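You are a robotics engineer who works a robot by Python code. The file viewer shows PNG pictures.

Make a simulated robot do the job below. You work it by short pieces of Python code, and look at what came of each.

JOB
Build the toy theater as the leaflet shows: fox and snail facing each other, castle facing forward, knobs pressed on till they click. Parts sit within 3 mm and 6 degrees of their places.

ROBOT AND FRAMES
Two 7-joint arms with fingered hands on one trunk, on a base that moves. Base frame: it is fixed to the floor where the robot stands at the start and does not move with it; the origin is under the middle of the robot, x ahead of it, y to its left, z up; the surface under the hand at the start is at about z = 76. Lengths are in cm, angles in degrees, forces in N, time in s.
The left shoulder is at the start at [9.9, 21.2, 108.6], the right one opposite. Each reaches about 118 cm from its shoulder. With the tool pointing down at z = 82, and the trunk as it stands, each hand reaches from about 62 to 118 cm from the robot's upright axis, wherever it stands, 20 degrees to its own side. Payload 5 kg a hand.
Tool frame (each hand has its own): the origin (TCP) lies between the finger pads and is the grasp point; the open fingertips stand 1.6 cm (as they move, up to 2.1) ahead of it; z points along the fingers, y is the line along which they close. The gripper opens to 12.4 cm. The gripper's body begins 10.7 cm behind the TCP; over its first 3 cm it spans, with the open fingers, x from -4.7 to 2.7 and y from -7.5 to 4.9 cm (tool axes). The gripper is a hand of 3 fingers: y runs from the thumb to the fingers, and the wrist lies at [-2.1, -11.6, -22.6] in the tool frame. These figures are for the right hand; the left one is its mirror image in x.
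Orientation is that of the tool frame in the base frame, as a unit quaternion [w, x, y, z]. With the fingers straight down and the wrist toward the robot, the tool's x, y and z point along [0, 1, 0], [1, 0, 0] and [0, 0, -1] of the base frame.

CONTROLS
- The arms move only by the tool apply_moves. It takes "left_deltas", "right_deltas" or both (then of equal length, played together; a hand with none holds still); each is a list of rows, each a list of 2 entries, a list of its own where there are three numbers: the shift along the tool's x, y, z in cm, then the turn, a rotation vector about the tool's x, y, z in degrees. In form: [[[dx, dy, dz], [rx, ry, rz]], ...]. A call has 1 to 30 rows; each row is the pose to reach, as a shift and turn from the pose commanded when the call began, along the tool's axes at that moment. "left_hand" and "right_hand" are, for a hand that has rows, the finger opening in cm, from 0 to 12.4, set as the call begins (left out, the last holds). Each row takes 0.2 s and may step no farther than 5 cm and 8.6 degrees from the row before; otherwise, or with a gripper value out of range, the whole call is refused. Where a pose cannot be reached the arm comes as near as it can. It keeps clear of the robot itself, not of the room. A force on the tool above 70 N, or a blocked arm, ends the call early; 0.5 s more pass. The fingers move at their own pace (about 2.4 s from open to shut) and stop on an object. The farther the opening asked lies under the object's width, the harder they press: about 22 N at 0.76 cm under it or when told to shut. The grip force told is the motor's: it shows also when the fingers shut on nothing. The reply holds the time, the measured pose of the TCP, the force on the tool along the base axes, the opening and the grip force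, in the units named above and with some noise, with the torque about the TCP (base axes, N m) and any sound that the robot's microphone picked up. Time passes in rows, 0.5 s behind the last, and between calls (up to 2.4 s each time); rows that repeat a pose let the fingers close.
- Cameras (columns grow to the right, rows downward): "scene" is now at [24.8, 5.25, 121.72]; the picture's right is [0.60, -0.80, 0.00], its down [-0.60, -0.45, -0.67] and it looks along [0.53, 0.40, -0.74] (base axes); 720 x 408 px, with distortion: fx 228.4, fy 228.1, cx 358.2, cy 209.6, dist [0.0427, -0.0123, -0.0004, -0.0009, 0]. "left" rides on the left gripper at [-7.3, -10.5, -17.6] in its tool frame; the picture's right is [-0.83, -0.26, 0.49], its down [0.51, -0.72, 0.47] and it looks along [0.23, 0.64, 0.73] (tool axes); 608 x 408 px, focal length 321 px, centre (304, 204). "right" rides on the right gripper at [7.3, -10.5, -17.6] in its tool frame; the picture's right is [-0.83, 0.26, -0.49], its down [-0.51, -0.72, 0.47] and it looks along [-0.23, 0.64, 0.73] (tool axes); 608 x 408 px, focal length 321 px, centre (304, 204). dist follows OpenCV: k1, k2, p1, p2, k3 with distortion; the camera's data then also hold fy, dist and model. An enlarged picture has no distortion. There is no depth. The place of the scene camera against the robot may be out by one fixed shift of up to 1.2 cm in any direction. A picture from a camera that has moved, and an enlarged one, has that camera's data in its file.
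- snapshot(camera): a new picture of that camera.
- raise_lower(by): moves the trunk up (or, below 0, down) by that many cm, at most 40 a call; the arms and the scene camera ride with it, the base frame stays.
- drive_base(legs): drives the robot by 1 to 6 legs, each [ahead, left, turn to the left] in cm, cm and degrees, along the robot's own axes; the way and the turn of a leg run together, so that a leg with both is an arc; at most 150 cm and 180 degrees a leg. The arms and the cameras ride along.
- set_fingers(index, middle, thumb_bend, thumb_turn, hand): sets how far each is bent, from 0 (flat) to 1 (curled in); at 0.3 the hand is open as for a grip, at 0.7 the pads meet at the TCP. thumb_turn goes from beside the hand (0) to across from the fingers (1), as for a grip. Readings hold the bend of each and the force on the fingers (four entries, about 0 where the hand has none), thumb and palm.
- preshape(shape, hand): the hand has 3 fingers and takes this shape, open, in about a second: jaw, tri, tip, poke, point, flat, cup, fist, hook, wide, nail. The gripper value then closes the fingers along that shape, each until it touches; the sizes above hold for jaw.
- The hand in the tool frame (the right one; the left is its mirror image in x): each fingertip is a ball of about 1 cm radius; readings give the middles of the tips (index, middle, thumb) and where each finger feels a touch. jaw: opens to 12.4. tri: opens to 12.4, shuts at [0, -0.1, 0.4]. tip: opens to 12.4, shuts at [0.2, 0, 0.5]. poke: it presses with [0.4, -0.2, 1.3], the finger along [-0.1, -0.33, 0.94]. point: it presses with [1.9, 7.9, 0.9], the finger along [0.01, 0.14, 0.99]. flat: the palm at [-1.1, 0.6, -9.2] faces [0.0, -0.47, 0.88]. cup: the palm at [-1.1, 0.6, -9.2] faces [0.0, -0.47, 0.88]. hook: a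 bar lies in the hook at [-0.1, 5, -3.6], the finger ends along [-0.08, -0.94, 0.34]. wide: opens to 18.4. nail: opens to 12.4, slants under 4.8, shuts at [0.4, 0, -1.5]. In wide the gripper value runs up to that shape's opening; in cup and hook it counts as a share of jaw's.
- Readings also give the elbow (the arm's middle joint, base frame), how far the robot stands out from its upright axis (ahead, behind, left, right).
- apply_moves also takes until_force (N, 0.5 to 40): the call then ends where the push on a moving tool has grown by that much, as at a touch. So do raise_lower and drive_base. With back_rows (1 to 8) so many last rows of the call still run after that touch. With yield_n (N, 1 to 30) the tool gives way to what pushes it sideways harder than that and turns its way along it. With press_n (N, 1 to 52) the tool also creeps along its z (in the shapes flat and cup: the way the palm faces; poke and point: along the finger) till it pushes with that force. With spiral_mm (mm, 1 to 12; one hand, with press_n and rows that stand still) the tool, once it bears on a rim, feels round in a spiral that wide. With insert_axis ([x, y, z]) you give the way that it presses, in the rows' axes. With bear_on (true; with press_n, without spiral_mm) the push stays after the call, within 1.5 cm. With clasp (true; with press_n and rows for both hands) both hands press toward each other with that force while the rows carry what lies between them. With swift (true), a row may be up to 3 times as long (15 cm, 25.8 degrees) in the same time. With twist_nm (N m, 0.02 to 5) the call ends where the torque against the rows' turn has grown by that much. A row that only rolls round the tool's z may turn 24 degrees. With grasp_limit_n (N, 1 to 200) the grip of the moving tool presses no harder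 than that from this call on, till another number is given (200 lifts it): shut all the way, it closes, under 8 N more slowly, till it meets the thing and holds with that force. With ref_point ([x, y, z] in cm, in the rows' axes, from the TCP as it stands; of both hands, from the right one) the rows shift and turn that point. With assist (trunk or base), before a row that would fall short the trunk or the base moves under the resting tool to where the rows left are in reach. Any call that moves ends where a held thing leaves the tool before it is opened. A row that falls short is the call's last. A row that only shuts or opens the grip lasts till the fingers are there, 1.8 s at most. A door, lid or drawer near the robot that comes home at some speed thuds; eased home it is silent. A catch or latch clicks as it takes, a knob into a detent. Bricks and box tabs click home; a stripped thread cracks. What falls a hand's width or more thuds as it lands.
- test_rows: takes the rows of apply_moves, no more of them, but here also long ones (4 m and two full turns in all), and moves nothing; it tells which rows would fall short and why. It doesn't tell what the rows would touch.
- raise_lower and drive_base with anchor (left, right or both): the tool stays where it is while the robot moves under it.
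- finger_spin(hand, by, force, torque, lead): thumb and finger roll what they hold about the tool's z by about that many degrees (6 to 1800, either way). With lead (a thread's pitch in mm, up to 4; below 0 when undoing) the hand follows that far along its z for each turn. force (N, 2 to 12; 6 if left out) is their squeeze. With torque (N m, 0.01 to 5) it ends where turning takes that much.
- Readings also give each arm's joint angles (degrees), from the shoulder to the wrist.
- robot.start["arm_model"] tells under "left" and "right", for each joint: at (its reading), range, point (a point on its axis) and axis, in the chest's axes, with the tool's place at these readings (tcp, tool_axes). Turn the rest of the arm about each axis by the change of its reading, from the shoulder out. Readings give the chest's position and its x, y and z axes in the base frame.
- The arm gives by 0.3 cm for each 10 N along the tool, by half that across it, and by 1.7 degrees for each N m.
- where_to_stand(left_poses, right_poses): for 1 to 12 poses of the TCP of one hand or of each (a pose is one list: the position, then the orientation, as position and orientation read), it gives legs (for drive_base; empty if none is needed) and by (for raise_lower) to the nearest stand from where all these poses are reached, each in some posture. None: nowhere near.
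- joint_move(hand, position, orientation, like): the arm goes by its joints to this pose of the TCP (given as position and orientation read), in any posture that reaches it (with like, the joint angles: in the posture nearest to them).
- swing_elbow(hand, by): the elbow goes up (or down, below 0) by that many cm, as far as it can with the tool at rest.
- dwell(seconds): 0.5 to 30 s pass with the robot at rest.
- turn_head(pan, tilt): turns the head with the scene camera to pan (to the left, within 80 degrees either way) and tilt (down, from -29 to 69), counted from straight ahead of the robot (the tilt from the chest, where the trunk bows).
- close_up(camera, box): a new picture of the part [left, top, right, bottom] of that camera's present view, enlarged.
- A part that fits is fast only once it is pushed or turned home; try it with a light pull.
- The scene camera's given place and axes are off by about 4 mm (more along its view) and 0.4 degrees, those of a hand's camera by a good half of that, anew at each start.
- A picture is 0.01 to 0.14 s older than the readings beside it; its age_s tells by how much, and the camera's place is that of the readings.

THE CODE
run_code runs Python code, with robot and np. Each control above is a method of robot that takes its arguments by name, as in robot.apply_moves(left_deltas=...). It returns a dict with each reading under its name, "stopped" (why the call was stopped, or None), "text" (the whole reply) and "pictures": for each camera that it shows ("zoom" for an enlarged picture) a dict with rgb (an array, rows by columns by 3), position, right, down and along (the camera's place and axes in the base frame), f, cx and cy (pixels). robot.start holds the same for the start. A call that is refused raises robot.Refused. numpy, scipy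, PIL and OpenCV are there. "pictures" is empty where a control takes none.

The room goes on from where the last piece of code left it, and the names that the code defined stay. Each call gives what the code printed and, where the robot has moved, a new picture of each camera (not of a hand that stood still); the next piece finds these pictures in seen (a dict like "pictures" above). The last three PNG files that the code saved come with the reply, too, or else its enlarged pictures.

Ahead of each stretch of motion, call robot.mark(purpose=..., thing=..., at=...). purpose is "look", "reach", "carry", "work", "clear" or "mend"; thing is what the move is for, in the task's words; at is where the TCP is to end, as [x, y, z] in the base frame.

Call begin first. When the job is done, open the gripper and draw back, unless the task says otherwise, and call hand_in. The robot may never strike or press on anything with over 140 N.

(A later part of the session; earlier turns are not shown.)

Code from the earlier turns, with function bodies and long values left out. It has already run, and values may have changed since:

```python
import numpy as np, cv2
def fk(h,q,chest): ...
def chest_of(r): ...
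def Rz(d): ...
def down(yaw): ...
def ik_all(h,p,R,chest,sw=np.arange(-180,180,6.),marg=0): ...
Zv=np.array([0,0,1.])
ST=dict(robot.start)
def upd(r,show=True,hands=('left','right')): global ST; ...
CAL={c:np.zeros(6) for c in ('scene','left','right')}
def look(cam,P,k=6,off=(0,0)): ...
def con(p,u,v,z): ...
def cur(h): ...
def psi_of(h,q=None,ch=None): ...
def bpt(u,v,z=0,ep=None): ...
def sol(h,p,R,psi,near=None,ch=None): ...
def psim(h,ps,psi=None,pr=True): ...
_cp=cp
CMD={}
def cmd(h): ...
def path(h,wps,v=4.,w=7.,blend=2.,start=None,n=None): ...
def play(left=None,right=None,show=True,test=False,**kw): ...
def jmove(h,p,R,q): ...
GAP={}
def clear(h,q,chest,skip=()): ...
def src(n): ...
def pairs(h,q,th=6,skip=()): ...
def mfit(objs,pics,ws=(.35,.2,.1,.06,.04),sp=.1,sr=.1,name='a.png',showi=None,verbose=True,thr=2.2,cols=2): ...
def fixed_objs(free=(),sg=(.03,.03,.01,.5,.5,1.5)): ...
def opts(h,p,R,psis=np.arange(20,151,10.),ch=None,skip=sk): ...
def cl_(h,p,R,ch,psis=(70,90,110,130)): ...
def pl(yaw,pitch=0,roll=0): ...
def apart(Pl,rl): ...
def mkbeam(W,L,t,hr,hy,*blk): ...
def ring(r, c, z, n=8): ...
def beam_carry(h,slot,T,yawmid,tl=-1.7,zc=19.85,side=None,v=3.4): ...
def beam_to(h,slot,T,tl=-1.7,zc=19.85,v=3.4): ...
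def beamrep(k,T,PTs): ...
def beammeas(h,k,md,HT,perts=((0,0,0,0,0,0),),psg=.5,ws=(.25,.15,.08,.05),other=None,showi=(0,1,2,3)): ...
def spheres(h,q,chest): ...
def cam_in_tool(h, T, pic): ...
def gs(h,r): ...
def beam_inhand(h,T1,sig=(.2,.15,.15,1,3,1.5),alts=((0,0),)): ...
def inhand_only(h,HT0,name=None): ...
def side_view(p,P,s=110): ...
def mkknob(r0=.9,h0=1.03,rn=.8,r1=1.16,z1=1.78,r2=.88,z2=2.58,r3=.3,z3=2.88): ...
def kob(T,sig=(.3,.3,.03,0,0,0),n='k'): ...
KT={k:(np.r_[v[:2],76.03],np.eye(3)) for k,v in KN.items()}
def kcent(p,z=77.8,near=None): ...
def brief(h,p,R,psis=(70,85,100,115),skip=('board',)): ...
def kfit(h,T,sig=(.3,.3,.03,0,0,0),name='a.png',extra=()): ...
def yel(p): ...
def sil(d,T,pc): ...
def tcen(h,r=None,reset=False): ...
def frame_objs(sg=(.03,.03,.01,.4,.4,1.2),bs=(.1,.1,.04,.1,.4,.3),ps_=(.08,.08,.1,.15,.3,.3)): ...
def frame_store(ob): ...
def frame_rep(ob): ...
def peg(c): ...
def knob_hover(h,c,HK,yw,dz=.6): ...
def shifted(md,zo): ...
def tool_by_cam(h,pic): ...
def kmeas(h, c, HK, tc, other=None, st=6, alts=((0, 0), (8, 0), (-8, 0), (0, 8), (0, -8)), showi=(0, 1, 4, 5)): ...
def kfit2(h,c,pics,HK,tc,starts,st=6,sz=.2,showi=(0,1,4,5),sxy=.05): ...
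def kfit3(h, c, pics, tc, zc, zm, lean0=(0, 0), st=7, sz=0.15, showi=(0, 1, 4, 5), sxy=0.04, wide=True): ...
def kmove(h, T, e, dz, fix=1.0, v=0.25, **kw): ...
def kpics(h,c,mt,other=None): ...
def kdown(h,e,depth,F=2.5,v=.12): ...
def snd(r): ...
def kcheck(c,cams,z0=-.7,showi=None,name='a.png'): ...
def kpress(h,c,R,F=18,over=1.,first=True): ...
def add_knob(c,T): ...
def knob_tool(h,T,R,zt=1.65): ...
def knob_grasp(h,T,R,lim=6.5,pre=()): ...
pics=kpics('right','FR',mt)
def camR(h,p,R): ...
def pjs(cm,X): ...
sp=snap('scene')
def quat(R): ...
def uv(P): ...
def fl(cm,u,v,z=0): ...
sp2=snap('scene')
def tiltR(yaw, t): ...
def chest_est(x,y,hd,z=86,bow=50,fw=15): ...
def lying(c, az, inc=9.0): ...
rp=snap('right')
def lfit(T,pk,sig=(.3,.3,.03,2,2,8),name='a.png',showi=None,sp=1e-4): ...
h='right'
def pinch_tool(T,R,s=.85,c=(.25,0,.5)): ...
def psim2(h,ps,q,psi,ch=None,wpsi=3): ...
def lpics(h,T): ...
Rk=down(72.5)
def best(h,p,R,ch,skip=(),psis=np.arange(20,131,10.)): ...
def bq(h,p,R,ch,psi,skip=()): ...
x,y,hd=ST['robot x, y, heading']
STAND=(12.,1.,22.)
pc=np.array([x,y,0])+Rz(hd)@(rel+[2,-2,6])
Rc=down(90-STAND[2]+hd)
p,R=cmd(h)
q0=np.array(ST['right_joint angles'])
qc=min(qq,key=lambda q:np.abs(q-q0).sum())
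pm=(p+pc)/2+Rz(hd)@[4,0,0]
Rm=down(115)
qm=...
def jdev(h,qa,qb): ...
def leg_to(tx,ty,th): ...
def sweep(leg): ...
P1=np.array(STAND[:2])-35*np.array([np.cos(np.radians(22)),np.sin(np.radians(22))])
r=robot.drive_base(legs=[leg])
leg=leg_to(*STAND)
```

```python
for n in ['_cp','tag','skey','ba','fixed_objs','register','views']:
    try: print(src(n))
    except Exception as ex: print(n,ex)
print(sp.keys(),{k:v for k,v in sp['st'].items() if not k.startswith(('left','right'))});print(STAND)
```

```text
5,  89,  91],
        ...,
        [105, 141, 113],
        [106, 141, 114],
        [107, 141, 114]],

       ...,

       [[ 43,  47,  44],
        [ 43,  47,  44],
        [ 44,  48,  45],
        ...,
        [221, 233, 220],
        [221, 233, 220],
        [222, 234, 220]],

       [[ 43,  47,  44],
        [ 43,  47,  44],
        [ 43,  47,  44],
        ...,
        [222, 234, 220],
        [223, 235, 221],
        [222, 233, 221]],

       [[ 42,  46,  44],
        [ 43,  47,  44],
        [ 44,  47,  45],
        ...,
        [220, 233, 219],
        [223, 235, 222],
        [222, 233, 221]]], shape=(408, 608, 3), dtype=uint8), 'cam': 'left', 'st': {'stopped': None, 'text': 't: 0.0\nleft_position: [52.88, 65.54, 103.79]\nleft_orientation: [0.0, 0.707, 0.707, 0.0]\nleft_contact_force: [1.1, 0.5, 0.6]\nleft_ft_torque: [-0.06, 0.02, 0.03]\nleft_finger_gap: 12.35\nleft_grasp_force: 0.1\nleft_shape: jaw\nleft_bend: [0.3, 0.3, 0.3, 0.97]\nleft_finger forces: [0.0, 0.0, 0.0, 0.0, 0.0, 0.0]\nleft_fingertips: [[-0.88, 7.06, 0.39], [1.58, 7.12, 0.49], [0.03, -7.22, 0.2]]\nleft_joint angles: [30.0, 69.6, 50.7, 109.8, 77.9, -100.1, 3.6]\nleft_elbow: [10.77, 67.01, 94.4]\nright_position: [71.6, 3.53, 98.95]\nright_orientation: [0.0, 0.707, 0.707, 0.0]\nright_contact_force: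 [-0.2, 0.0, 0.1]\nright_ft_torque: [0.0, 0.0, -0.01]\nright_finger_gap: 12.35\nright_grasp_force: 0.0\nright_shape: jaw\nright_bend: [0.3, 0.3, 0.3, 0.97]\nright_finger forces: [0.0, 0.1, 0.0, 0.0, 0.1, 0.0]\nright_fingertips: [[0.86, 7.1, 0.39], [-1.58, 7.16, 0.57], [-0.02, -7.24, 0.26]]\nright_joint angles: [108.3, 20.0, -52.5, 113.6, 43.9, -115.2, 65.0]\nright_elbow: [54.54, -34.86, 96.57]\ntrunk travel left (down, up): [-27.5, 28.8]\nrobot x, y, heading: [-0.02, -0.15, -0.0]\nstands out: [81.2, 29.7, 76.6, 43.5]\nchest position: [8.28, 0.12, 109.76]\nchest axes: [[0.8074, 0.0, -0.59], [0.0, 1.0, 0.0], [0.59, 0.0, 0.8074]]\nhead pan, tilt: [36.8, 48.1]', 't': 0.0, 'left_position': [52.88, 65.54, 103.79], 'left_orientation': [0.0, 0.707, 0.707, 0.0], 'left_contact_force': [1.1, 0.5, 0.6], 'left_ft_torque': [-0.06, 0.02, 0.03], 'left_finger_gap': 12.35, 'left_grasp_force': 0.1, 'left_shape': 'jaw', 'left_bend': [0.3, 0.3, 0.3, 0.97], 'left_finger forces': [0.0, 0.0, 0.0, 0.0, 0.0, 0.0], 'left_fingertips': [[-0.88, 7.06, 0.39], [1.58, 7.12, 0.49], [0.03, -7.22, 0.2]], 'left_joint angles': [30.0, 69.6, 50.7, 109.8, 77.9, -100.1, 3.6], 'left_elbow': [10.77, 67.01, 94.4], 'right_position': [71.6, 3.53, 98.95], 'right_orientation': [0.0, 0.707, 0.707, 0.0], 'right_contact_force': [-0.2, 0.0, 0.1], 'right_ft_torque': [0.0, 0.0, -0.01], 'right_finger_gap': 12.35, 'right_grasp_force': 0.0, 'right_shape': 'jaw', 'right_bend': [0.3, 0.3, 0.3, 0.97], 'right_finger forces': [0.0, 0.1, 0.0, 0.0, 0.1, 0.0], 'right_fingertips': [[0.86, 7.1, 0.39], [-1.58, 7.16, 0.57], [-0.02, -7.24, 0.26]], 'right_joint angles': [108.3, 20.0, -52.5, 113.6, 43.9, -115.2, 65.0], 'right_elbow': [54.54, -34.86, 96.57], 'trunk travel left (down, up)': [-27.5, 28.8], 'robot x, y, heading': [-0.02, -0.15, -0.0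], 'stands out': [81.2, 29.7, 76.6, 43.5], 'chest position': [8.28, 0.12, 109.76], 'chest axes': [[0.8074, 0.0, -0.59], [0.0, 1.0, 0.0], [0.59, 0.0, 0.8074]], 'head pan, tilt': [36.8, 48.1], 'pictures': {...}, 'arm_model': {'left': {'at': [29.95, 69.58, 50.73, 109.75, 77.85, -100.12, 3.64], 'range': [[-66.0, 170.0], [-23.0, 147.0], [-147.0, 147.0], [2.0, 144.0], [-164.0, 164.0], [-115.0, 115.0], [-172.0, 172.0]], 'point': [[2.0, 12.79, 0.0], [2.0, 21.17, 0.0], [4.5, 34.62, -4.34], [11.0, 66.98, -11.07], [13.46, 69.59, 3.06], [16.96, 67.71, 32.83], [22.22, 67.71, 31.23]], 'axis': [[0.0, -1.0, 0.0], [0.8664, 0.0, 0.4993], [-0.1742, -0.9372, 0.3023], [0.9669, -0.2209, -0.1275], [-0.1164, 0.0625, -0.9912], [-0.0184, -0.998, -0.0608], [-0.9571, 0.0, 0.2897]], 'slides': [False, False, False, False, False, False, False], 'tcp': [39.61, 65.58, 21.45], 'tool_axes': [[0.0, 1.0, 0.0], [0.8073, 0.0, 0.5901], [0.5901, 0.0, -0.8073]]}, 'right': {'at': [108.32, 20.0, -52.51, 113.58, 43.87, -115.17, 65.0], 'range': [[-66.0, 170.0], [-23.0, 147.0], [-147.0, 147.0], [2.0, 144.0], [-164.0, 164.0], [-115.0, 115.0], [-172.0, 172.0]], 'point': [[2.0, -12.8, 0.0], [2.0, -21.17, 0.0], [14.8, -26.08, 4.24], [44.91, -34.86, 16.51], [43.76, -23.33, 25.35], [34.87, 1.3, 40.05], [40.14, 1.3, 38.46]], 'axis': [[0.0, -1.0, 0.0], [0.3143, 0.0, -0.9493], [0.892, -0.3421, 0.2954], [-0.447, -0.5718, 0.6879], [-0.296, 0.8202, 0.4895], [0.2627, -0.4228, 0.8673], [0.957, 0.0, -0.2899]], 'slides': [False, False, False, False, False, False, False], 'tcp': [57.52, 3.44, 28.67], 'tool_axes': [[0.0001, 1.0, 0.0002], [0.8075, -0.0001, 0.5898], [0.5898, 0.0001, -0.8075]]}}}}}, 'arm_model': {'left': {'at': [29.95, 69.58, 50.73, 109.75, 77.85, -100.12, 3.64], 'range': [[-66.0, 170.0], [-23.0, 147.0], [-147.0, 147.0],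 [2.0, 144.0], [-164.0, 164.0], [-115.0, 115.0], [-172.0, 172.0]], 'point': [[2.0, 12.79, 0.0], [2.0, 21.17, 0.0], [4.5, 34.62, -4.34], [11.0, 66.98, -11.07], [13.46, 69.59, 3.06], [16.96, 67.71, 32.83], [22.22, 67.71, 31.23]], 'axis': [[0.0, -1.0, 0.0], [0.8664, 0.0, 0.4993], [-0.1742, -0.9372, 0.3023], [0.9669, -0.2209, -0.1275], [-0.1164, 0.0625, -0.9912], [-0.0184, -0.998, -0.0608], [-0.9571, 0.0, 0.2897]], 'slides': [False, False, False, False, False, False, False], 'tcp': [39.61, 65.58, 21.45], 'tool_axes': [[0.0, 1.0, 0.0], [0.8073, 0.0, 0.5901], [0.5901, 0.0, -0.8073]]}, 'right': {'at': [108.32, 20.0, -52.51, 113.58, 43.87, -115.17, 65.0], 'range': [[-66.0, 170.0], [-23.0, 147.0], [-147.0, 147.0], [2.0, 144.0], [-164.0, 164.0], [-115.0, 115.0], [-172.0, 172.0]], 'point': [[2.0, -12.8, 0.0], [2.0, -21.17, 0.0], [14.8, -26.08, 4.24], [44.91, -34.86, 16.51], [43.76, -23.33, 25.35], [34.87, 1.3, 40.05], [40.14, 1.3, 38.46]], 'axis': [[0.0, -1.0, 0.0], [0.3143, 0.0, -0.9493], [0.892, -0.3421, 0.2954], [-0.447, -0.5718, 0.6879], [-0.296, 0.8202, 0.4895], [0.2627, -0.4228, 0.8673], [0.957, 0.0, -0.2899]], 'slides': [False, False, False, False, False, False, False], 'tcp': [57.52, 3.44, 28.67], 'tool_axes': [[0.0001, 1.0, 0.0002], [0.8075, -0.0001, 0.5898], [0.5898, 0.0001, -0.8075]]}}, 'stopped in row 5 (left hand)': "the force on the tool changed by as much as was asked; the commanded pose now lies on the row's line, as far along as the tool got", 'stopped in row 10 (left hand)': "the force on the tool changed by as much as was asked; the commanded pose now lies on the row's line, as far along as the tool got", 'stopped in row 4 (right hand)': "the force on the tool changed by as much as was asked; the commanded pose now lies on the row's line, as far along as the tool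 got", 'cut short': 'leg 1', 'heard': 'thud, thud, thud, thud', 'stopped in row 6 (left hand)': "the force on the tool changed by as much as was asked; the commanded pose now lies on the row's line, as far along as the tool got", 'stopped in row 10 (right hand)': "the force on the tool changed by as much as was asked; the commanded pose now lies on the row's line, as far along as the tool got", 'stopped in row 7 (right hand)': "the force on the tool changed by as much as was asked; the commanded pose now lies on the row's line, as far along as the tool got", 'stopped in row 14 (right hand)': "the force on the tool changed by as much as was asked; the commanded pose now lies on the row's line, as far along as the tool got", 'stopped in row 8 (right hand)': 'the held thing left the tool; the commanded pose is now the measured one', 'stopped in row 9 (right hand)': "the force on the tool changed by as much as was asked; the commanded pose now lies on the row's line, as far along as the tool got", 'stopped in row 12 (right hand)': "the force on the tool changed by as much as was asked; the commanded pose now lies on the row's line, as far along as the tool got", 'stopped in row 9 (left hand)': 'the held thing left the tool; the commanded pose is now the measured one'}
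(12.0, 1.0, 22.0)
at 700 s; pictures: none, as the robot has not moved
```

```python
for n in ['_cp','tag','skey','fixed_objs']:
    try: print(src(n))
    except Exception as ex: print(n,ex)
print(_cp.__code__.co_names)
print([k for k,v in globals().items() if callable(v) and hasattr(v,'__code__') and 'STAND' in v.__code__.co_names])
print({k:np.round(v,2).tolist() for k,v in CAL.items()})
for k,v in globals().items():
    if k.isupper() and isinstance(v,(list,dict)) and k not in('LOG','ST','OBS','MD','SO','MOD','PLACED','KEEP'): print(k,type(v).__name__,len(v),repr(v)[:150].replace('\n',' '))
```

```text
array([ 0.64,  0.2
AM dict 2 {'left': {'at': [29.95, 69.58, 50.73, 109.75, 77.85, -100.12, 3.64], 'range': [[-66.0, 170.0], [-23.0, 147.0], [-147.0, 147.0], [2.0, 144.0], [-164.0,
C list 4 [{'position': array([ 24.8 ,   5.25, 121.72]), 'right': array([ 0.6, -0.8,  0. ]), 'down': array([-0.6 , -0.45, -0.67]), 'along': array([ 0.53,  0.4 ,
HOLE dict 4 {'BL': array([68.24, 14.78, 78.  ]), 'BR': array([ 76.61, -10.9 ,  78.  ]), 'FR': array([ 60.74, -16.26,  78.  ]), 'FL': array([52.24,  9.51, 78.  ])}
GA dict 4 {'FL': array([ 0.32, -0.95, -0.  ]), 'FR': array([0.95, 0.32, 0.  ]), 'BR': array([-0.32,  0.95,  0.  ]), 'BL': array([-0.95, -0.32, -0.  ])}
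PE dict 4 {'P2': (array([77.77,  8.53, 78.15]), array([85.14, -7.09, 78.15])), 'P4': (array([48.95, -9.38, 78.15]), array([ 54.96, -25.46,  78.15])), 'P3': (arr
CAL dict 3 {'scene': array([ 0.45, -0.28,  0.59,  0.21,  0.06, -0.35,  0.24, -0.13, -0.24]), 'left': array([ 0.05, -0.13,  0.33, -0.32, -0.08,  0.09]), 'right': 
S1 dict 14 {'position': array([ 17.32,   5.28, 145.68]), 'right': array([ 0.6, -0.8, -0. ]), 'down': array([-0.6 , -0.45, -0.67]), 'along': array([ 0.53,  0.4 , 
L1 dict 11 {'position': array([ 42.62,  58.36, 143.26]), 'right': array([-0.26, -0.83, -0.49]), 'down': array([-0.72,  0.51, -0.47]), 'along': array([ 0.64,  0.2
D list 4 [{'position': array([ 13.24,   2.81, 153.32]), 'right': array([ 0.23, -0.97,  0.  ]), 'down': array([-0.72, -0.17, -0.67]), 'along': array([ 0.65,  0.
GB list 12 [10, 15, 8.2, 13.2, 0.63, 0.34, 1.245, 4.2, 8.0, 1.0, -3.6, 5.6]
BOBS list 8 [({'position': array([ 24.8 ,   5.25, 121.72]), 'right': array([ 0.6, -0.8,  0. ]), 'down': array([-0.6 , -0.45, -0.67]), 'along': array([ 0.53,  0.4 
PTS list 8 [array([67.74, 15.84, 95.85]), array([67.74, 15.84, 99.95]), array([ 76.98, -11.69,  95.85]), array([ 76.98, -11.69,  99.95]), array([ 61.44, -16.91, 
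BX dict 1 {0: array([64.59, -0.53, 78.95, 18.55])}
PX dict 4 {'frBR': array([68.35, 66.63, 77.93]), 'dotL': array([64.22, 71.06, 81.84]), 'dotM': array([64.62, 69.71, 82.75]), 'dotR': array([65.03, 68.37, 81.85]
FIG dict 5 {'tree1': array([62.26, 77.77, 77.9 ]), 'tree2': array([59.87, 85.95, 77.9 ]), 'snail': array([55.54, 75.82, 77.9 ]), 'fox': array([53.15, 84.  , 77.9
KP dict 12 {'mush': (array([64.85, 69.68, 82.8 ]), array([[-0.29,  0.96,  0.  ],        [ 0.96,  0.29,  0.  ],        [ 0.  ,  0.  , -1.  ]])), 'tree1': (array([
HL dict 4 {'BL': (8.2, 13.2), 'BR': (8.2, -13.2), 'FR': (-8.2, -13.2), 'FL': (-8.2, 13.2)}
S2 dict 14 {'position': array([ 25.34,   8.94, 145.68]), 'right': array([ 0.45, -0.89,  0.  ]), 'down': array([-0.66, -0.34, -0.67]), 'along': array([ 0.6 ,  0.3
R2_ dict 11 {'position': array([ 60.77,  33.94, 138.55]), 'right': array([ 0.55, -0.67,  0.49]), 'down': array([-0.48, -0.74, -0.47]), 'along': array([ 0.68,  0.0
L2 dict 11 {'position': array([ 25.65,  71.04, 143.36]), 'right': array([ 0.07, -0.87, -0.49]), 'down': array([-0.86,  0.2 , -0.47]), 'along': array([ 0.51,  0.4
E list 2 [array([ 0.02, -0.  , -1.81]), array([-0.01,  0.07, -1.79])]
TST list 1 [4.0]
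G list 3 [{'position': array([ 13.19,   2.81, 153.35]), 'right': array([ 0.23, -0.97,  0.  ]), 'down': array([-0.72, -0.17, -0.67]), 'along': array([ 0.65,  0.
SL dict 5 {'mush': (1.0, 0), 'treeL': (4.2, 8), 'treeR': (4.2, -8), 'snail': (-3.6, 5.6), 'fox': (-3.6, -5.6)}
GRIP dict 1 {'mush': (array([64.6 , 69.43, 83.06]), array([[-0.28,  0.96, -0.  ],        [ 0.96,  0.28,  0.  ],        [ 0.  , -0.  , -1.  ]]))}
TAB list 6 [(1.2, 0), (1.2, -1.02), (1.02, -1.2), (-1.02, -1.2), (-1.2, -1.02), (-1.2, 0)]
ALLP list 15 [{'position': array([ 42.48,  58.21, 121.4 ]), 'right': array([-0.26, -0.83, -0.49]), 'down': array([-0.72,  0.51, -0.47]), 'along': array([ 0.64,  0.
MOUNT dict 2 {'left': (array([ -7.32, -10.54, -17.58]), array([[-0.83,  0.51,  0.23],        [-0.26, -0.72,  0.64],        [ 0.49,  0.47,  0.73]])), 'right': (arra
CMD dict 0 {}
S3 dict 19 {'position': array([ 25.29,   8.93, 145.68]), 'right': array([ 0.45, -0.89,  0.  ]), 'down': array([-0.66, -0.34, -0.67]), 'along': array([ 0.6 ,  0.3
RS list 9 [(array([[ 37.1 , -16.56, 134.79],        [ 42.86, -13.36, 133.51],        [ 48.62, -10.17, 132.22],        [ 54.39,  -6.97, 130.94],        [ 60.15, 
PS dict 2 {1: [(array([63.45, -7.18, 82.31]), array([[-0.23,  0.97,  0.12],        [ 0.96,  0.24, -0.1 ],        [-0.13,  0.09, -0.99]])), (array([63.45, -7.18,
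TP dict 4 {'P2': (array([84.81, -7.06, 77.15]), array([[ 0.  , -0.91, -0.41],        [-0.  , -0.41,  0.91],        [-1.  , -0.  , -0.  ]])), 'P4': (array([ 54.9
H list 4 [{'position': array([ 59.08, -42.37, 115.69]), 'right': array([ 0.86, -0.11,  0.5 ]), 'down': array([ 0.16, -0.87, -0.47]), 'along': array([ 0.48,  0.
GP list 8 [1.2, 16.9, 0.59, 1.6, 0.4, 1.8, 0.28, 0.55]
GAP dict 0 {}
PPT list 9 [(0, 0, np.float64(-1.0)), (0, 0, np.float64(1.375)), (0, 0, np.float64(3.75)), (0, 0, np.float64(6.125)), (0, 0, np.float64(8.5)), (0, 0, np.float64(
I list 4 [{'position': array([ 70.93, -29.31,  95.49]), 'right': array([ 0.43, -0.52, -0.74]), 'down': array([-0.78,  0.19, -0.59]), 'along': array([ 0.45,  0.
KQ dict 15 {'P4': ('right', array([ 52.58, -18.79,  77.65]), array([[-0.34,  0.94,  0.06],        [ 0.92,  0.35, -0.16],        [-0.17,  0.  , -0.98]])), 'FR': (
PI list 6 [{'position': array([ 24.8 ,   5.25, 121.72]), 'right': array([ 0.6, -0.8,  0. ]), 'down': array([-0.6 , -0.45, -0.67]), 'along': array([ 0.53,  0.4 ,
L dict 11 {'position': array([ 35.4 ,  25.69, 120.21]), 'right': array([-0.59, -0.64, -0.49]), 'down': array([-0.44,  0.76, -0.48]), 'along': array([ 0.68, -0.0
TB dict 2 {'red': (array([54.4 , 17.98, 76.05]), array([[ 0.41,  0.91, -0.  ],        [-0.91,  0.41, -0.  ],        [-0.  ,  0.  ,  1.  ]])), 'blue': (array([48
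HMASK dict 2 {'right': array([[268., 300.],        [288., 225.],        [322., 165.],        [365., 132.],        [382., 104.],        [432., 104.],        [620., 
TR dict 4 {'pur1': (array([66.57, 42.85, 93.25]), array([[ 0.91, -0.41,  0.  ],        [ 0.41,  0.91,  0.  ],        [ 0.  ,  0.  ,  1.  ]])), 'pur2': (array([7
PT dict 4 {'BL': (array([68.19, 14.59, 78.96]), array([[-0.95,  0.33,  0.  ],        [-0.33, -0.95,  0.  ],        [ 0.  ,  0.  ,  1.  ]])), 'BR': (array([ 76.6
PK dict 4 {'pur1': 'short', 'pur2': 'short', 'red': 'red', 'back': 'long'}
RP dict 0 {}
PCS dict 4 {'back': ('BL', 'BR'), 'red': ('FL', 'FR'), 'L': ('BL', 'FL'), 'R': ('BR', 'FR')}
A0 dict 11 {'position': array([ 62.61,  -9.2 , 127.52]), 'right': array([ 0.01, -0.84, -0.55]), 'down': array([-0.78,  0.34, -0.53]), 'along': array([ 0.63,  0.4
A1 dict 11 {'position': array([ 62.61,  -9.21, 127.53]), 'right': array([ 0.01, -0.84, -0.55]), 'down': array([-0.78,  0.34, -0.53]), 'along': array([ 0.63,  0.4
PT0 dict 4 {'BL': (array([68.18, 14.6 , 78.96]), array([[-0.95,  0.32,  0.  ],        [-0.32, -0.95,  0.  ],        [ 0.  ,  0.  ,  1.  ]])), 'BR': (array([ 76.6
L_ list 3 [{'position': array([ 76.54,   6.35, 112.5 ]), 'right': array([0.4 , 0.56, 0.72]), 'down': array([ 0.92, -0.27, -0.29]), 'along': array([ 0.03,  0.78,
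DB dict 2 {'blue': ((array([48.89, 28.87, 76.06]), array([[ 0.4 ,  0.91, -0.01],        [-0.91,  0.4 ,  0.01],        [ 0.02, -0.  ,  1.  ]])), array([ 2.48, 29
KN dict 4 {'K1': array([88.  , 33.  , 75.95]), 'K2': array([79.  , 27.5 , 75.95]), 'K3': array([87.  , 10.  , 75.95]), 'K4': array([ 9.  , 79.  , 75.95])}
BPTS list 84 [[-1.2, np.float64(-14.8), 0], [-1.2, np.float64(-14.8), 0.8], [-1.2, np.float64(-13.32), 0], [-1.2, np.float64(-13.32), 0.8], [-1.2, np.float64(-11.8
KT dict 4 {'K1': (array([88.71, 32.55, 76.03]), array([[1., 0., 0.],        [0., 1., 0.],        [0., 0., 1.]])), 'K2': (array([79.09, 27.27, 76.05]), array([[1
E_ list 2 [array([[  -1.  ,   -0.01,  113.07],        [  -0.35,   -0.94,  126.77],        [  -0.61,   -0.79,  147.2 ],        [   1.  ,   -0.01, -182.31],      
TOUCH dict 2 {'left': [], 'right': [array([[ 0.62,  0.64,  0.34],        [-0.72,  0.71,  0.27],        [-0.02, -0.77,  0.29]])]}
at 700 s; pictures: none, as the robot has not moved
```

```python
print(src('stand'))
from collections import defaultdict
GOAL=(12.,1.,22.);STAND=defaultdict(lambda:np.zeros(3))
print(np.round(con(sp,147,401,1),1),np.round(con(sp,147,401,76),1),'was (-25.5,92.9) (-0.8,47.6)');print(con(sp2,364.5,260.5,1.1),'was [-63.07 101.74]');print(con(rp,275,256.5,1.1),'was [-63.45 100.65]')
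pics=[look('scene',bpt(0,0,12),3.5),look('scene',peg('BL'),6)];mfit(fixed_objs(),pics,ws=(1.,.6,.35,.2,.1),sp=.6,sr=.5);print(pics[0]['dc'])
```

```text
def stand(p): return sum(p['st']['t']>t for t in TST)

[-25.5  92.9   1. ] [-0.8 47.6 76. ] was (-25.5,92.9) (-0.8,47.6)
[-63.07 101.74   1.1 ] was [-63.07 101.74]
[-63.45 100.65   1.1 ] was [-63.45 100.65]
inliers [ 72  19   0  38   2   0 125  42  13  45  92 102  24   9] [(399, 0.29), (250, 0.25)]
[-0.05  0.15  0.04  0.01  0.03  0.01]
at 700 s; pictures: a.png
```

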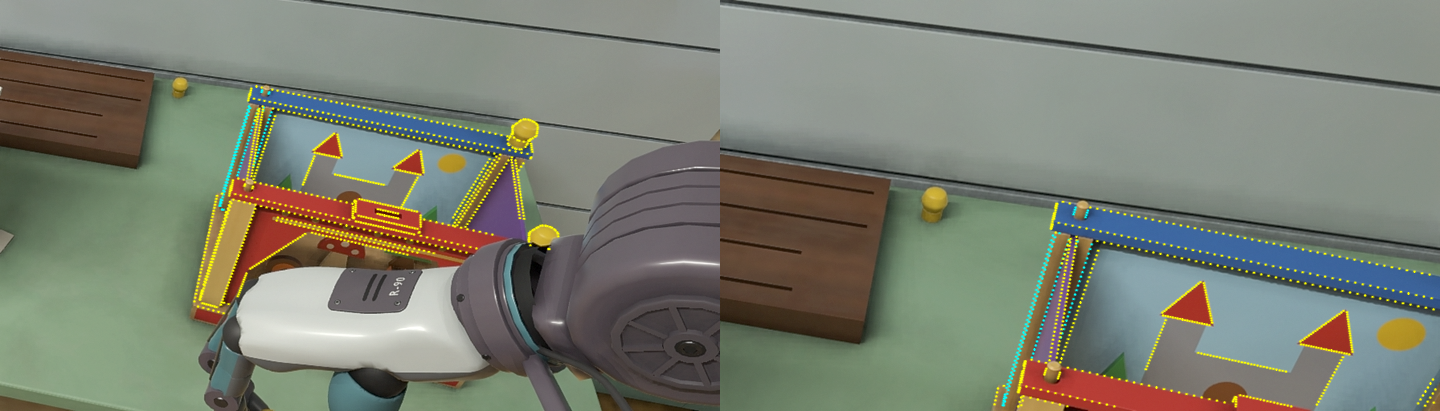

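```python
leg=leg_to(*GOAL);r=robot.drive_base(legs=[leg]);upd(r);CMD.clear();print(r['robot x, y, heading'],r.get('heard'));gs(h,r);c4,zc4=tcen(h,r,True)
hv=knob_hover(h,'FL',(np.r_[c4,1.17],Rk),90,.6);ps=path(h,[(hv[0]+2.5*Zv,hv[1],1.8),hv+(.8,)],blend=1.5);psim(h,ps);t=play(right=ps,test=True);print(t)
if 'every row is in reach' in t and not r['stopped']:
    r=play(right=ps+[ps[-1]]);gs(h,r);c4,zc4=tcen(h,r)
    pics=kpics(h,'FL',np.r_[c4,1.17]);T,mt,ln,e=kfit3(h,'FL',pics,c4,zc4,1.17,wide=False)
```

```text
t 703.0 stopped None {'right_touch': [[0.72, 0.62, 0.24], [-0.77, 0.89, 0.38], [0.0, -0.74, 0.26]]}
  left p [26.71, 76.94, 101.91] F [0.2, 0.1, -0.3] T [0.01, 0.03, 0.01] gap 0.0 gf 6.3 el [-18.63, 60.7, 149.02] q [45.0, 110.0, -70.5, 120.0, 45.8, -33.1, 71.2]
  right p [56.0, 8.37, 105.58] F [-1.0, -0.1, 0.7] T [0.0, -0.01, -0.02] gap 0.77 gf 6.7 el [57.89, -47.41, 127.73] q [71.1, 62.2, -76.7, 136.0, 72.4, -55.0, 4.8]
[12.97, 0.93, 22.1] None
 F [-1.0, -0.1, 0.7] gap 0.77 gf 6.7 bend [0.69, 0.68, 0.67, 1.0] touch [[0.72, 0.62, 0.24], [-0.77, 0.89, 0.38], [0.0, -0.74, 0.26]]
  tips [[1.32, 1.12, 0.47], [-1.33, 1.2, 0.42], [-0.04, -1.6, 0.21]] ff [1.9, 3.3, 4.5]
touch centre [-0.13  0.2 ] r 0.95 z [0.24 0.38 0.26] 1
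unreach 0 min (0.2, 'tip-postFL') psi [84, 84, 84] end q [ 65.  60. -81. 137.  60. -52.  11.] marg 6
every row is in reach
right fingertips at the last pose, as now bent (base frame): [[51.2, 10.3, 99.0], [53.8, 10.4, 99.0], [52.5, 7.6, 99.2]]
t 705.6 None {}
  right p [52.49, 9.13, 99.59] F [0.8, 0.0, -0.5] gap 0.86 err [ 0.01 -0.08  0.17] 0.3 psi 84 (0.3, 'tip-postFL') [ 64  60 -80 137  60 -53  10]
 F [0.8, 0.0, -0.5] gap 0.86 gf 6.2 bend [0.69, 0.68, 0.66, 1.0] touch [[0.66, 0.64, 0.34], [-0.79, 0.71, 0.43], [-0.08, -0.66, 0.31]]
  tips [[1.32, 1.12, 0.47], [-1.33, 1.2, 0.42], [-0.04, -1.6, 0.21]] ff [2.4, 3.2, 4.9]
touch centre [-0.1  0.2] r 0.90 z [0.29 0.41 0.29] 2
   178 mouth [-0.13  0.19  1.25] lean [-1.55  2.78] ref [-0.16  0.23  0.41]
   177 mouth [-0.13  0.19  1.25] lean [-1.54  2.46] ref [-0.15  0.23  0.41]
   176 mouth [-0.13  0.2   1.26] lean [-1.53  2.35] ref [-0.15  0.23  0.42]
   175 mouth [-0.13  0.19  1.25] lean [-1.57  2.69] ref [-0.15  0.23  0.41]
lean u,v [1.94 2.08] | mouth-peg u,v,z [-0.087, -0.095, 0.506] | tool cam-reading [-0.08 -0.03 -0.19]
at 706 s; pictures: scene, right, left, a.png
```

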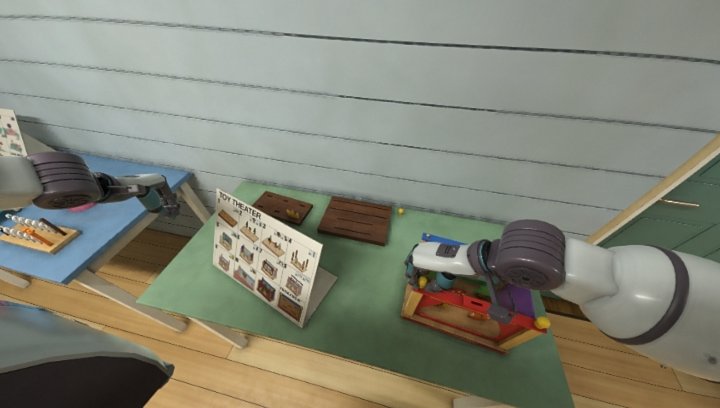

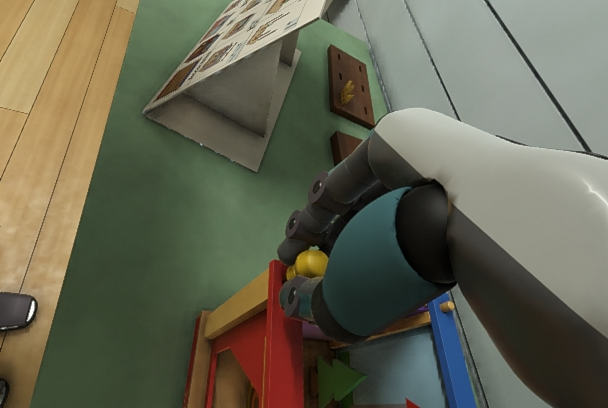

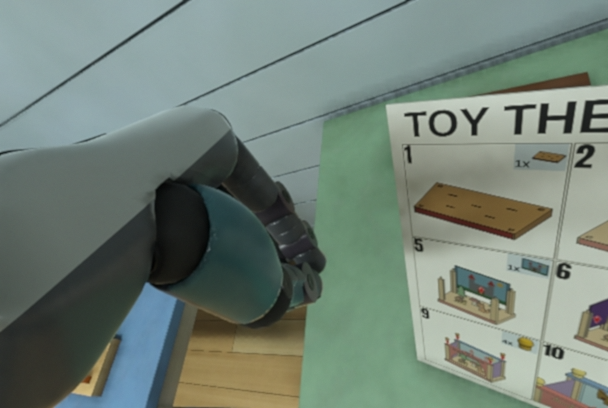

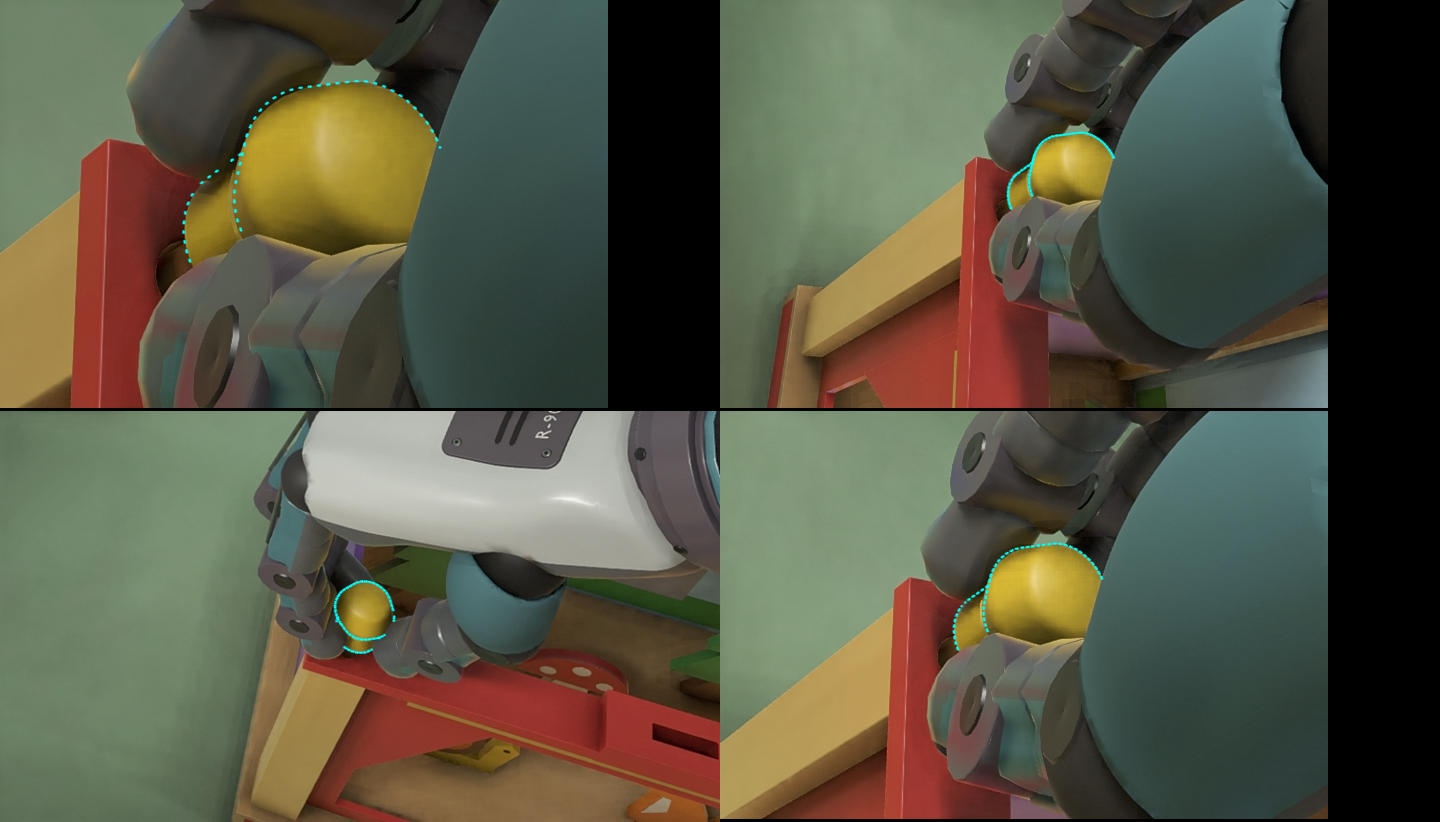

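```python
r=kmove(h,T,e,.22,fix=.8);gs(h,r);c4,zc4=tcen(h,r)
pics=kpics(h,'FL',mt);T,mt,ln,e=kfit3(h,'FL',pics,c4,zc4,mt[2],lean0=ln,wide=False)
if np.linalg.norm(e[:2])<.16:
    z0=cur(h)[0][2];r=kdown(h,e,.85);print('went down',z0-cur(h)[0][2])
    pics=kpics(h,'FL',mt);T,mt,ln,e=kfit3(h,'FL',pics,c4,zc4,mt[2],lean0=ln,wide=False)
```

```text
t 706.5 None {}
  right p [52.44, 9.11, 99.28] F [0.1, 0.3, -0.3] gap 0.86 err [-0.07 -0.14  0.1 ] 0.2 psi 84 (0.1, 'tip-postFL') [ 63  61 -80 138  58 -50  10]
 F [0.1, 0.3, -0.3] gap 0.86 gf 6.1 bend [0.69, 0.68, 0.66, 1.0] touch [[0.72, 0.71, 0.27], [-0.79, 0.81, 0.36], [-0.02, -0.73, 0.3]]
  tips [[1.32, 1.12, 0.47], [-1.33, 1.2, 0.42], [-0.04, -1.6, 0.21]] ff [2.3, 3.1, 4.9]
touch centre [-0.09  0.2 ] r 0.91 z [0.28 0.39 0.29] 3
   182 mouth [-0.12  0.17  1.23] lean [-1.72  2.66] ref [-0.15  0.22  0.2 ]
   182 mouth [-0.12  0.17  1.23] lean [-1.74  2.65] ref [-0.15  0.21  0.3 ]
   181 mouth [-0.12  0.17  1.23] lean [-1.69  2.67] ref [-0.15  0.21  0.3 ]
   181 mouth [-0.12  0.18  1.23] lean [-1.7   2.48] ref [-0.15  0.22  0.3 ]
lean u,v [0.61 0.42] | mouth-peg u,v,z [-0.145, 0.0, 0.236] | tool cam-reading [-0.12  0.04 -0.18]
t 709.2 stopped in row 11 (right hand): the force on the tool changed by as much as was asked; the commanded pose now lies on the row's line, as far along as the tool got {}
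  right p [52.65, 9.37, 98.48] F [1.0, -0.8, 0.3] gap 0.81 err [0.03 0.12 0.35] 0.1 psi 84 (-0.7, 'tip-postFL') [ 62  61 -80 137  57 -50   9]
 F [1.0, -0.8, 0.3] gap 0.81 gf 6.8 bend [0.69, 0.68, 0.66, 1.0] touch [[0.68, 0.62, 0.3], [-0.81, 0.94, 0.44], [0.01, -0.73, 0.32]]
  tips [[1.27, 1.03, 0.54], [-1.33, 1.2, 0.42], [-0.04, -1.6, 0.21]] ff [3.0, 3.2, 5.4]
went down 0.7999999999999972
   178 mouth [-0.15  0.17  1.27] lean [-1.59  3.18] ref [-0.17  0.22  0.36]
   175 mouth [-0.15  0.17  1.27] lean [-1.62  3.17] ref [-0.17  0.22  0.27]
   172 mouth [-0.14  0.17  1.27] lean [-1.64  3.13] ref [-0.17  0.21  0.46]
   172 mouth [-0.14  0.17  1.27] lean [-1.58  3.1 ] ref [-0.17  0.22  0.36]
lean u,v [0.57 0.99] | mouth-peg u,v,z [0.052, 0.089, -0.558] | tool cam-reading [-0.2  -0.08 -0.13]
at 709 s; pictures: scene, right, a.png
```

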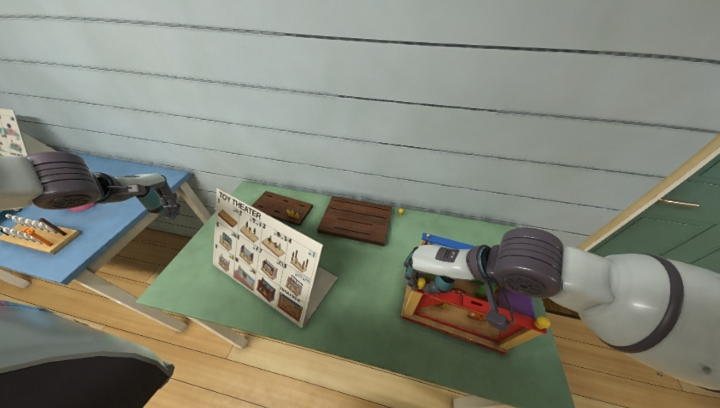

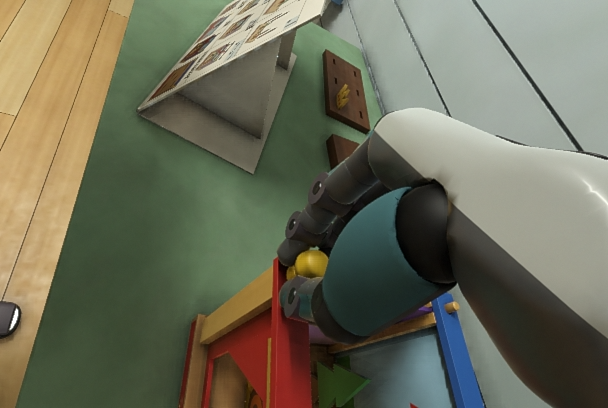

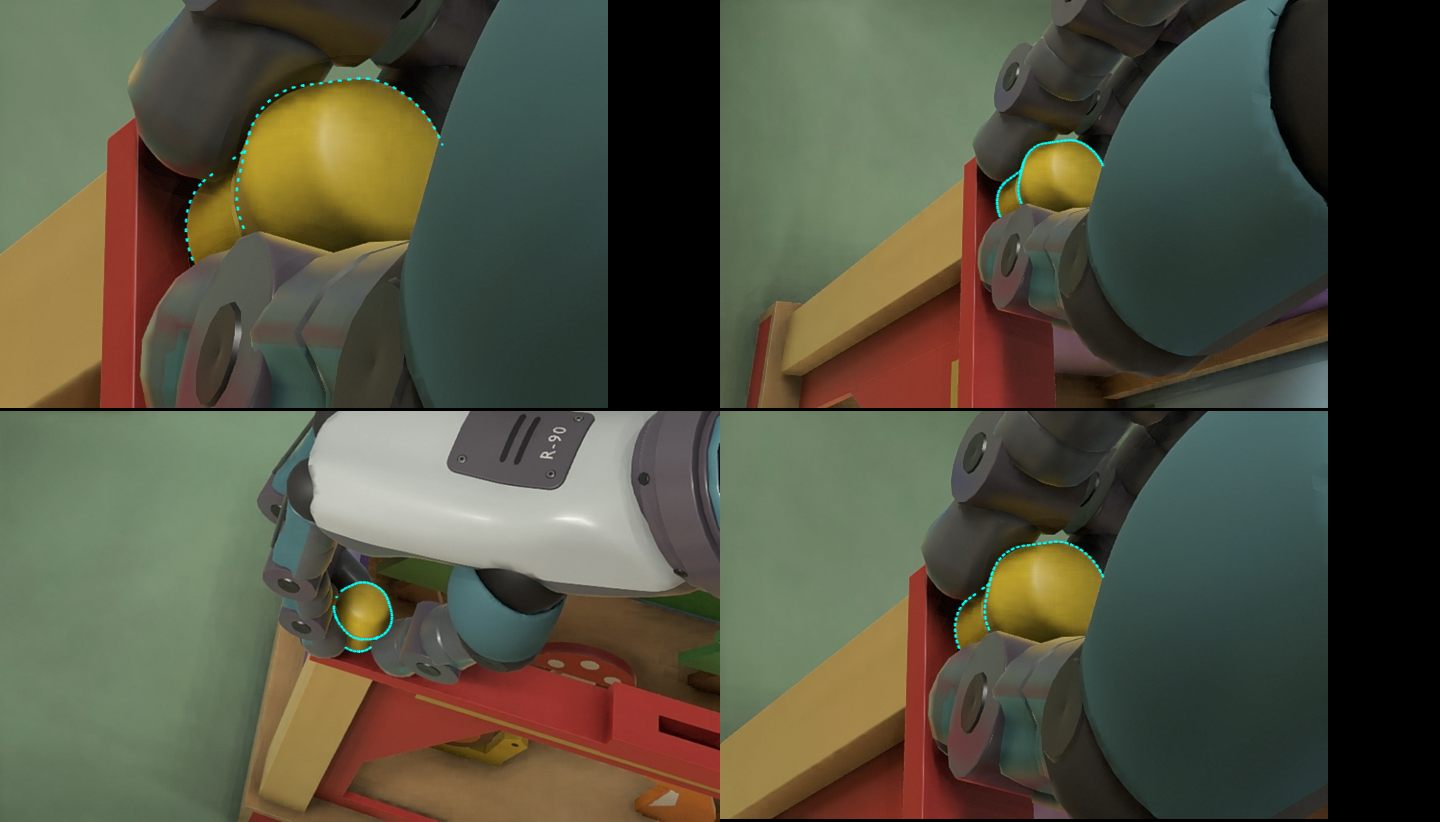

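```python
def kpress2(h,c,R,F=18,over=1.,off=(0,.1,0)):
    P=peg(c);q=P-R@np.array(off);p,_=cmd(h)
    ps=[(q+(p[2]-q[2])*Zv,R)]*3+path(h,[(q+3.35*Zv,R,.4),(q+(3.1-over)*Zv,R,.15)],blend=.5,start=(q+(p[2]-q[2])*Zv,R))
    r=play(**{h:ps,h+'_hand':0},until_force=F,grasp_limit_n=15);gs(h,r);snd(r);print('TCP over peg',(cur(h)[0]-P)[2]);return r
c='FL';Rv=down(90);P=peg(c);p,R=cmd(h);q=P-Rv@[0,.1,0]
robot.mark(purpose='work',thing='press the knob on the front left peg till it clicks',at=list(np.round(q+3.1*Zv,1)))
ps=[(p+.05*Zv,R),(p+.1*Zv,R),(p+.15*Zv,R)]+path(h,[(p+2.4*Zv,R,.8),(q+4.5*Zv,Rv,.8)],blend=1.,w=3,start=(p+.15*Zv,R))
r=play(right=ps,right_hand=2.9);gs(h,r);snd(r)
Tk=kcheck(c,(h,'scene'),name='b.png');dk=(Tk[0]-P)
if np.linalg.norm(dk[:2])<.15 and dk[2]<-.5 and Tk[1][2,2]>.995: r=kpress2(h,c,Rv)
```

```text
t 712.5 None {}
  right p [52.55, 9.2, 102.29] F [0.8, 0.1, -0.3] gap 2.95 err [-0.05 -0.1   0.14] 0.2 psi 83 (3.2, 'tip-postFL') [ 66  60 -78 139  63 -55  10]
 F [0.8, 0.1, -0.3] gap 2.95 gf 0.1 bend [0.61, 0.6, 0.6, 1.0] touch None
  tips [[1.27, 2.37, 0.46], [-1.26, 2.43, 0.54], [0.03, -2.57, 0.34]] ff [0.0, 0.0, 0.0]
inliers [193] [(78, 0.75), (66, 0.34), (60, 0.24), (36, 0.24)]
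FL mouth-peg [-0.003, 0.029, -0.726] lean [-0.04 -0.04]
t 716.0 stopped in row 15 (right hand): the force on the tool changed by as much as was asked; the commanded pose now lies on the row's line, as far along as the tool got {'heard': 'snap'}
  right p [52.63, 9.42, 100.87] F [1.1, -0.3, 1.2] gap 0.0 err [0.03 0.12 1.12] 0.6 psi 83 (1.6, 'tip-postFL') [ 64  60 -78 138  62 -54  10]
 F [1.1, -0.3, 1.2] gap 0.0 gf 14.5 bend [0.71, 0.71, 0.71, 1.0] touch None
  tips [[1.35, 0.45, 0.45], [-1.18, 0.29, 0.35], [0.08, -0.69, 0.29]] ff [0.0, 0.0, 0.1]
SOUND ['heard: snap']
TCP over peg 3.2246997102893147
at 716 s; pictures: scene, right, b.png
```

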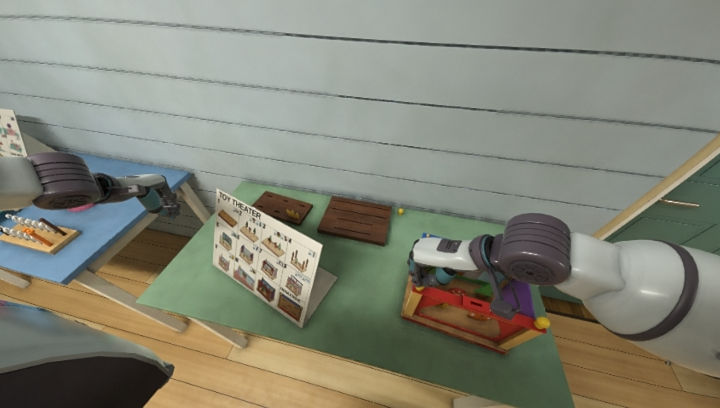

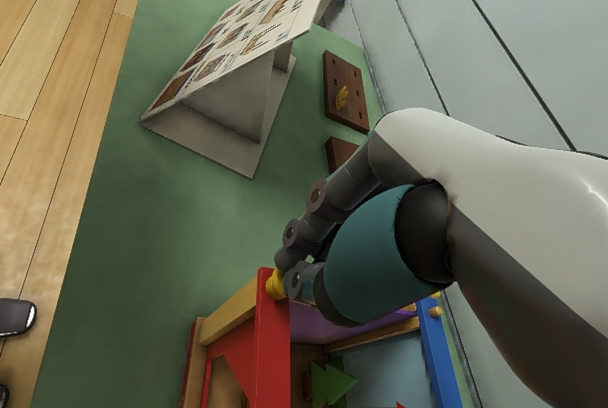

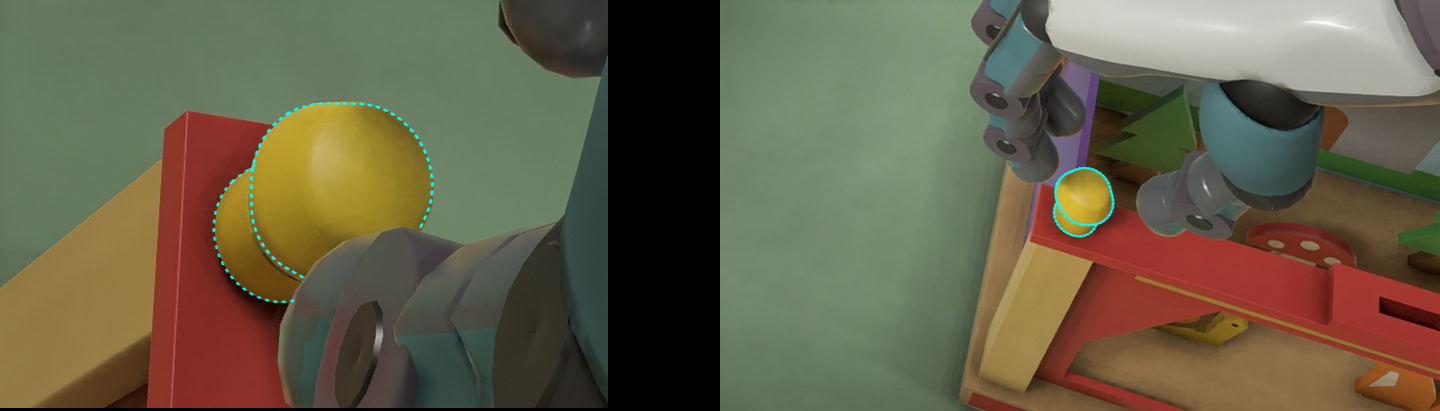

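```python
add_knob('FL',(peg('FL')-.93*Zv,np.eye(3)))
Rk=down(24);g=(KT['K1'][0]-Rk@[-.05,.1,1.72],Rk);p,R=cmd(h);GAP['right']=3.3
wps=[(p+3*Zv,R,1.3),(np.array([68,20,104.]),down(60),4.),(np.array([83,30,97.]),down(32),4.),(g[0]+[-1.2,-.5,7.5],Rk,3.)]
ps=path(h,wps,blend=2.5);print(len(ps));o=psim(h,ps)
for x_,q_ in list(zip(ps,o))[::2]: print(np.round(x_[0],1),q_ and (int(q_[0]),q_[2]))
print(play(right=ps,test=True))
for psi in (65,75,85,95): q_=sol(h,*g,psi);print(psi,pairs(h,q_,7))
GAP.clear()
```

```text
19
unreach 0 min (0.7, 'tip-kFL') psi [83, 83, 83, 83, 83, 83, 83] end q [ 73.  21. -89.  74.  35. -58.  68.] marg 6
[ 52.6   9.4 101.2] (83, (0.7, 'tip-kFL'))
[ 53.    9.7 102.9] (83, (2.3, 'tip-kFL'))
[ 57.   12.4 103.9] (83, (3.9, 'tip-kFL'))
[ 63.4  16.8 104. ] (83, (6.3, 'tip-postBL'))
[ 69.7  21.1 103. ] (83, (4.7, 'tip-postBL'))
[ 75.8  25.2 100.4] (83, (8.1, 'tip-postBL'))
[81.5 28.9 97.3] (83, (9.0, 'knuck-wall'))
[84.6 30.8 92.6] (83, (5.4, 'knuck-wall'))
[86.6 31.7 87.4] (83, (3.4, 'knuck-wall'))
[87.4 32.1 85.2] (83, (2.5, 'knuck-wall'))
every row is in reach
right fingertips at the last pose, as now bent (base frame): [[87.3, 33.0, 84.5], [88.2, 30.7, 84.5], [86.8, 31.5, 84.6]]
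65 {'knuck-table': 4.9, 'fing-table': 2.8, 'hand-wall': 4.1, 'knuck-wall': 1.2, 'fing-wall': 4.2, 'fore-postBL': 0.2, 'hand-rack': 6.9, 'knuck-rack': 5.1, 'fing-rack': 2.0, 'upper-postFR': 5.6, 'fore-back': 1.5, 'fore-L': 3.1, 'upper-bred': 6.6, 'fore-bred': 6.5, 'fore-bblock': 6.2, 'fore-bblue': 0.4, 'upper-kFR': 3.8, 'fore-kFR': 5.6}
75 {'knuck-table': 4.9, 'fing-table': 2.8, 'hand-wall': 4.1, 'knuck-wall': 1.2, 'fing-wall': 4.2, 'fore-postBL': 1.5, 'hand-rack': 6.9, 'knuck-rack': 5.1, 'fing-rack': 2.0, 'fore-back': 3.2, 'fore-L': 4.4, 'fore-bblue': 2.0, 'upper-kFR': 6.8}
85 {'knuck-table': 4.9, 'fing-table': 2.8, 'hand-wall': 4.1, 'knuck-wall': 1.2, 'fing-wall': 4.2, 'fore-postBL': 2.8, 'hand-rack': 6.9, 'knuck-rack': 5.1, 'fing-rack': 2.0, 'fore-back': 4.8, 'fore-L': 5.7, 'fore-bblue': 3.5}
95 {'knuck-table': 4.9, 'fing-table': 2.8, 'hand-wall': 4.1, 'knuck-wall': 1.2, 'fing-wall': 4.2, 'fore-postBL': 4.1, 'hand-rack': 6.9, 'knuck-rack': 5.1, 'fing-rack': 2.0, 'fore-back': 6.1, 'fore-L': 6.9, 'fore-bblue': 4.8}
at 716 s; pictures: scene
```

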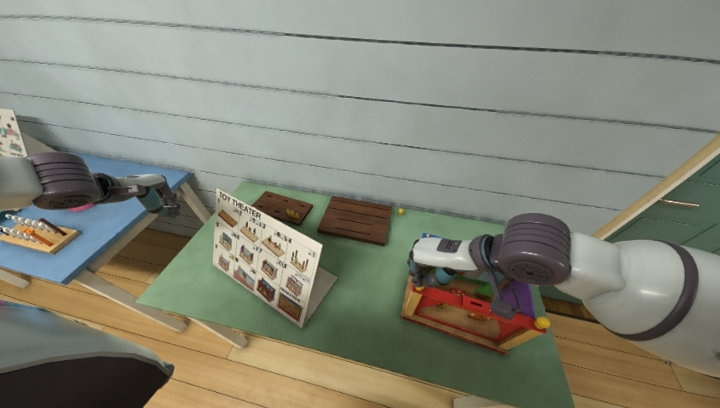

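```python
robot.mark(purpose='reach',thing='knob (fourth of four)',at=list(np.round(g[0],1)))
r=play(right=ps,right_hand=3.3);gs(h,r)
T1,pk=kfit(h,KT['K1'],name='b.png');print(T1[0],cam_in_tool(h,T1,pk[0])[0])
Tk=kcheck('FL',('scene',),z0=-1)
g=(T1[0]-Rk@[-.05,.1,1.72],Rk);print(pairs(h,sol(h,*g,psi_of(h)),5))
```

```text
t 720.8 None {}
  right p [87.64, 31.67, 84.96] F [-0.9, 0.4, -0.1] gap 3.26 err [ 0.24 -0.39 -0.29] 0.7 psi 70 (2.4, 'knuck-wall') [ 64  20 -75  74  29 -62  59]
 F [-0.9, 0.4, -0.1] gap 3.26 gf 0.0 bend [0.59, 0.59, 0.6, 1.0] touch None
  tips [[1.22, 2.51, 0.45], [-1.23, 2.55, 0.52], [-0.01, -2.73, 0.34]] ff [0.0, 0.0, 0.0]
inliers [212] [(44, 0.25), (97, 0.29), (97, 0.49)]
[88.77 32.4  76.04] [0.3  1.35 8.91]
inliers [91] [(61, 0.19), (36, 0.24)]
FL mouth-peg [0.014, 0.012, -0.971] lean [ 0.53 -0.43]
{'knuck-table': 4.9, 'fing-table': 2.8, 'hand-wall': 4.1, 'knuck-wall': 1.2, 'fing-wall': 4.2, 'fore-postBL': 0.9, 'fing-rack': 2.1, 'fore-back': 2.3, 'fore-L': 3.8, 'fore-bblue': 1.2}
at 721 s; pictures: scene, right, b.png, a.png
```

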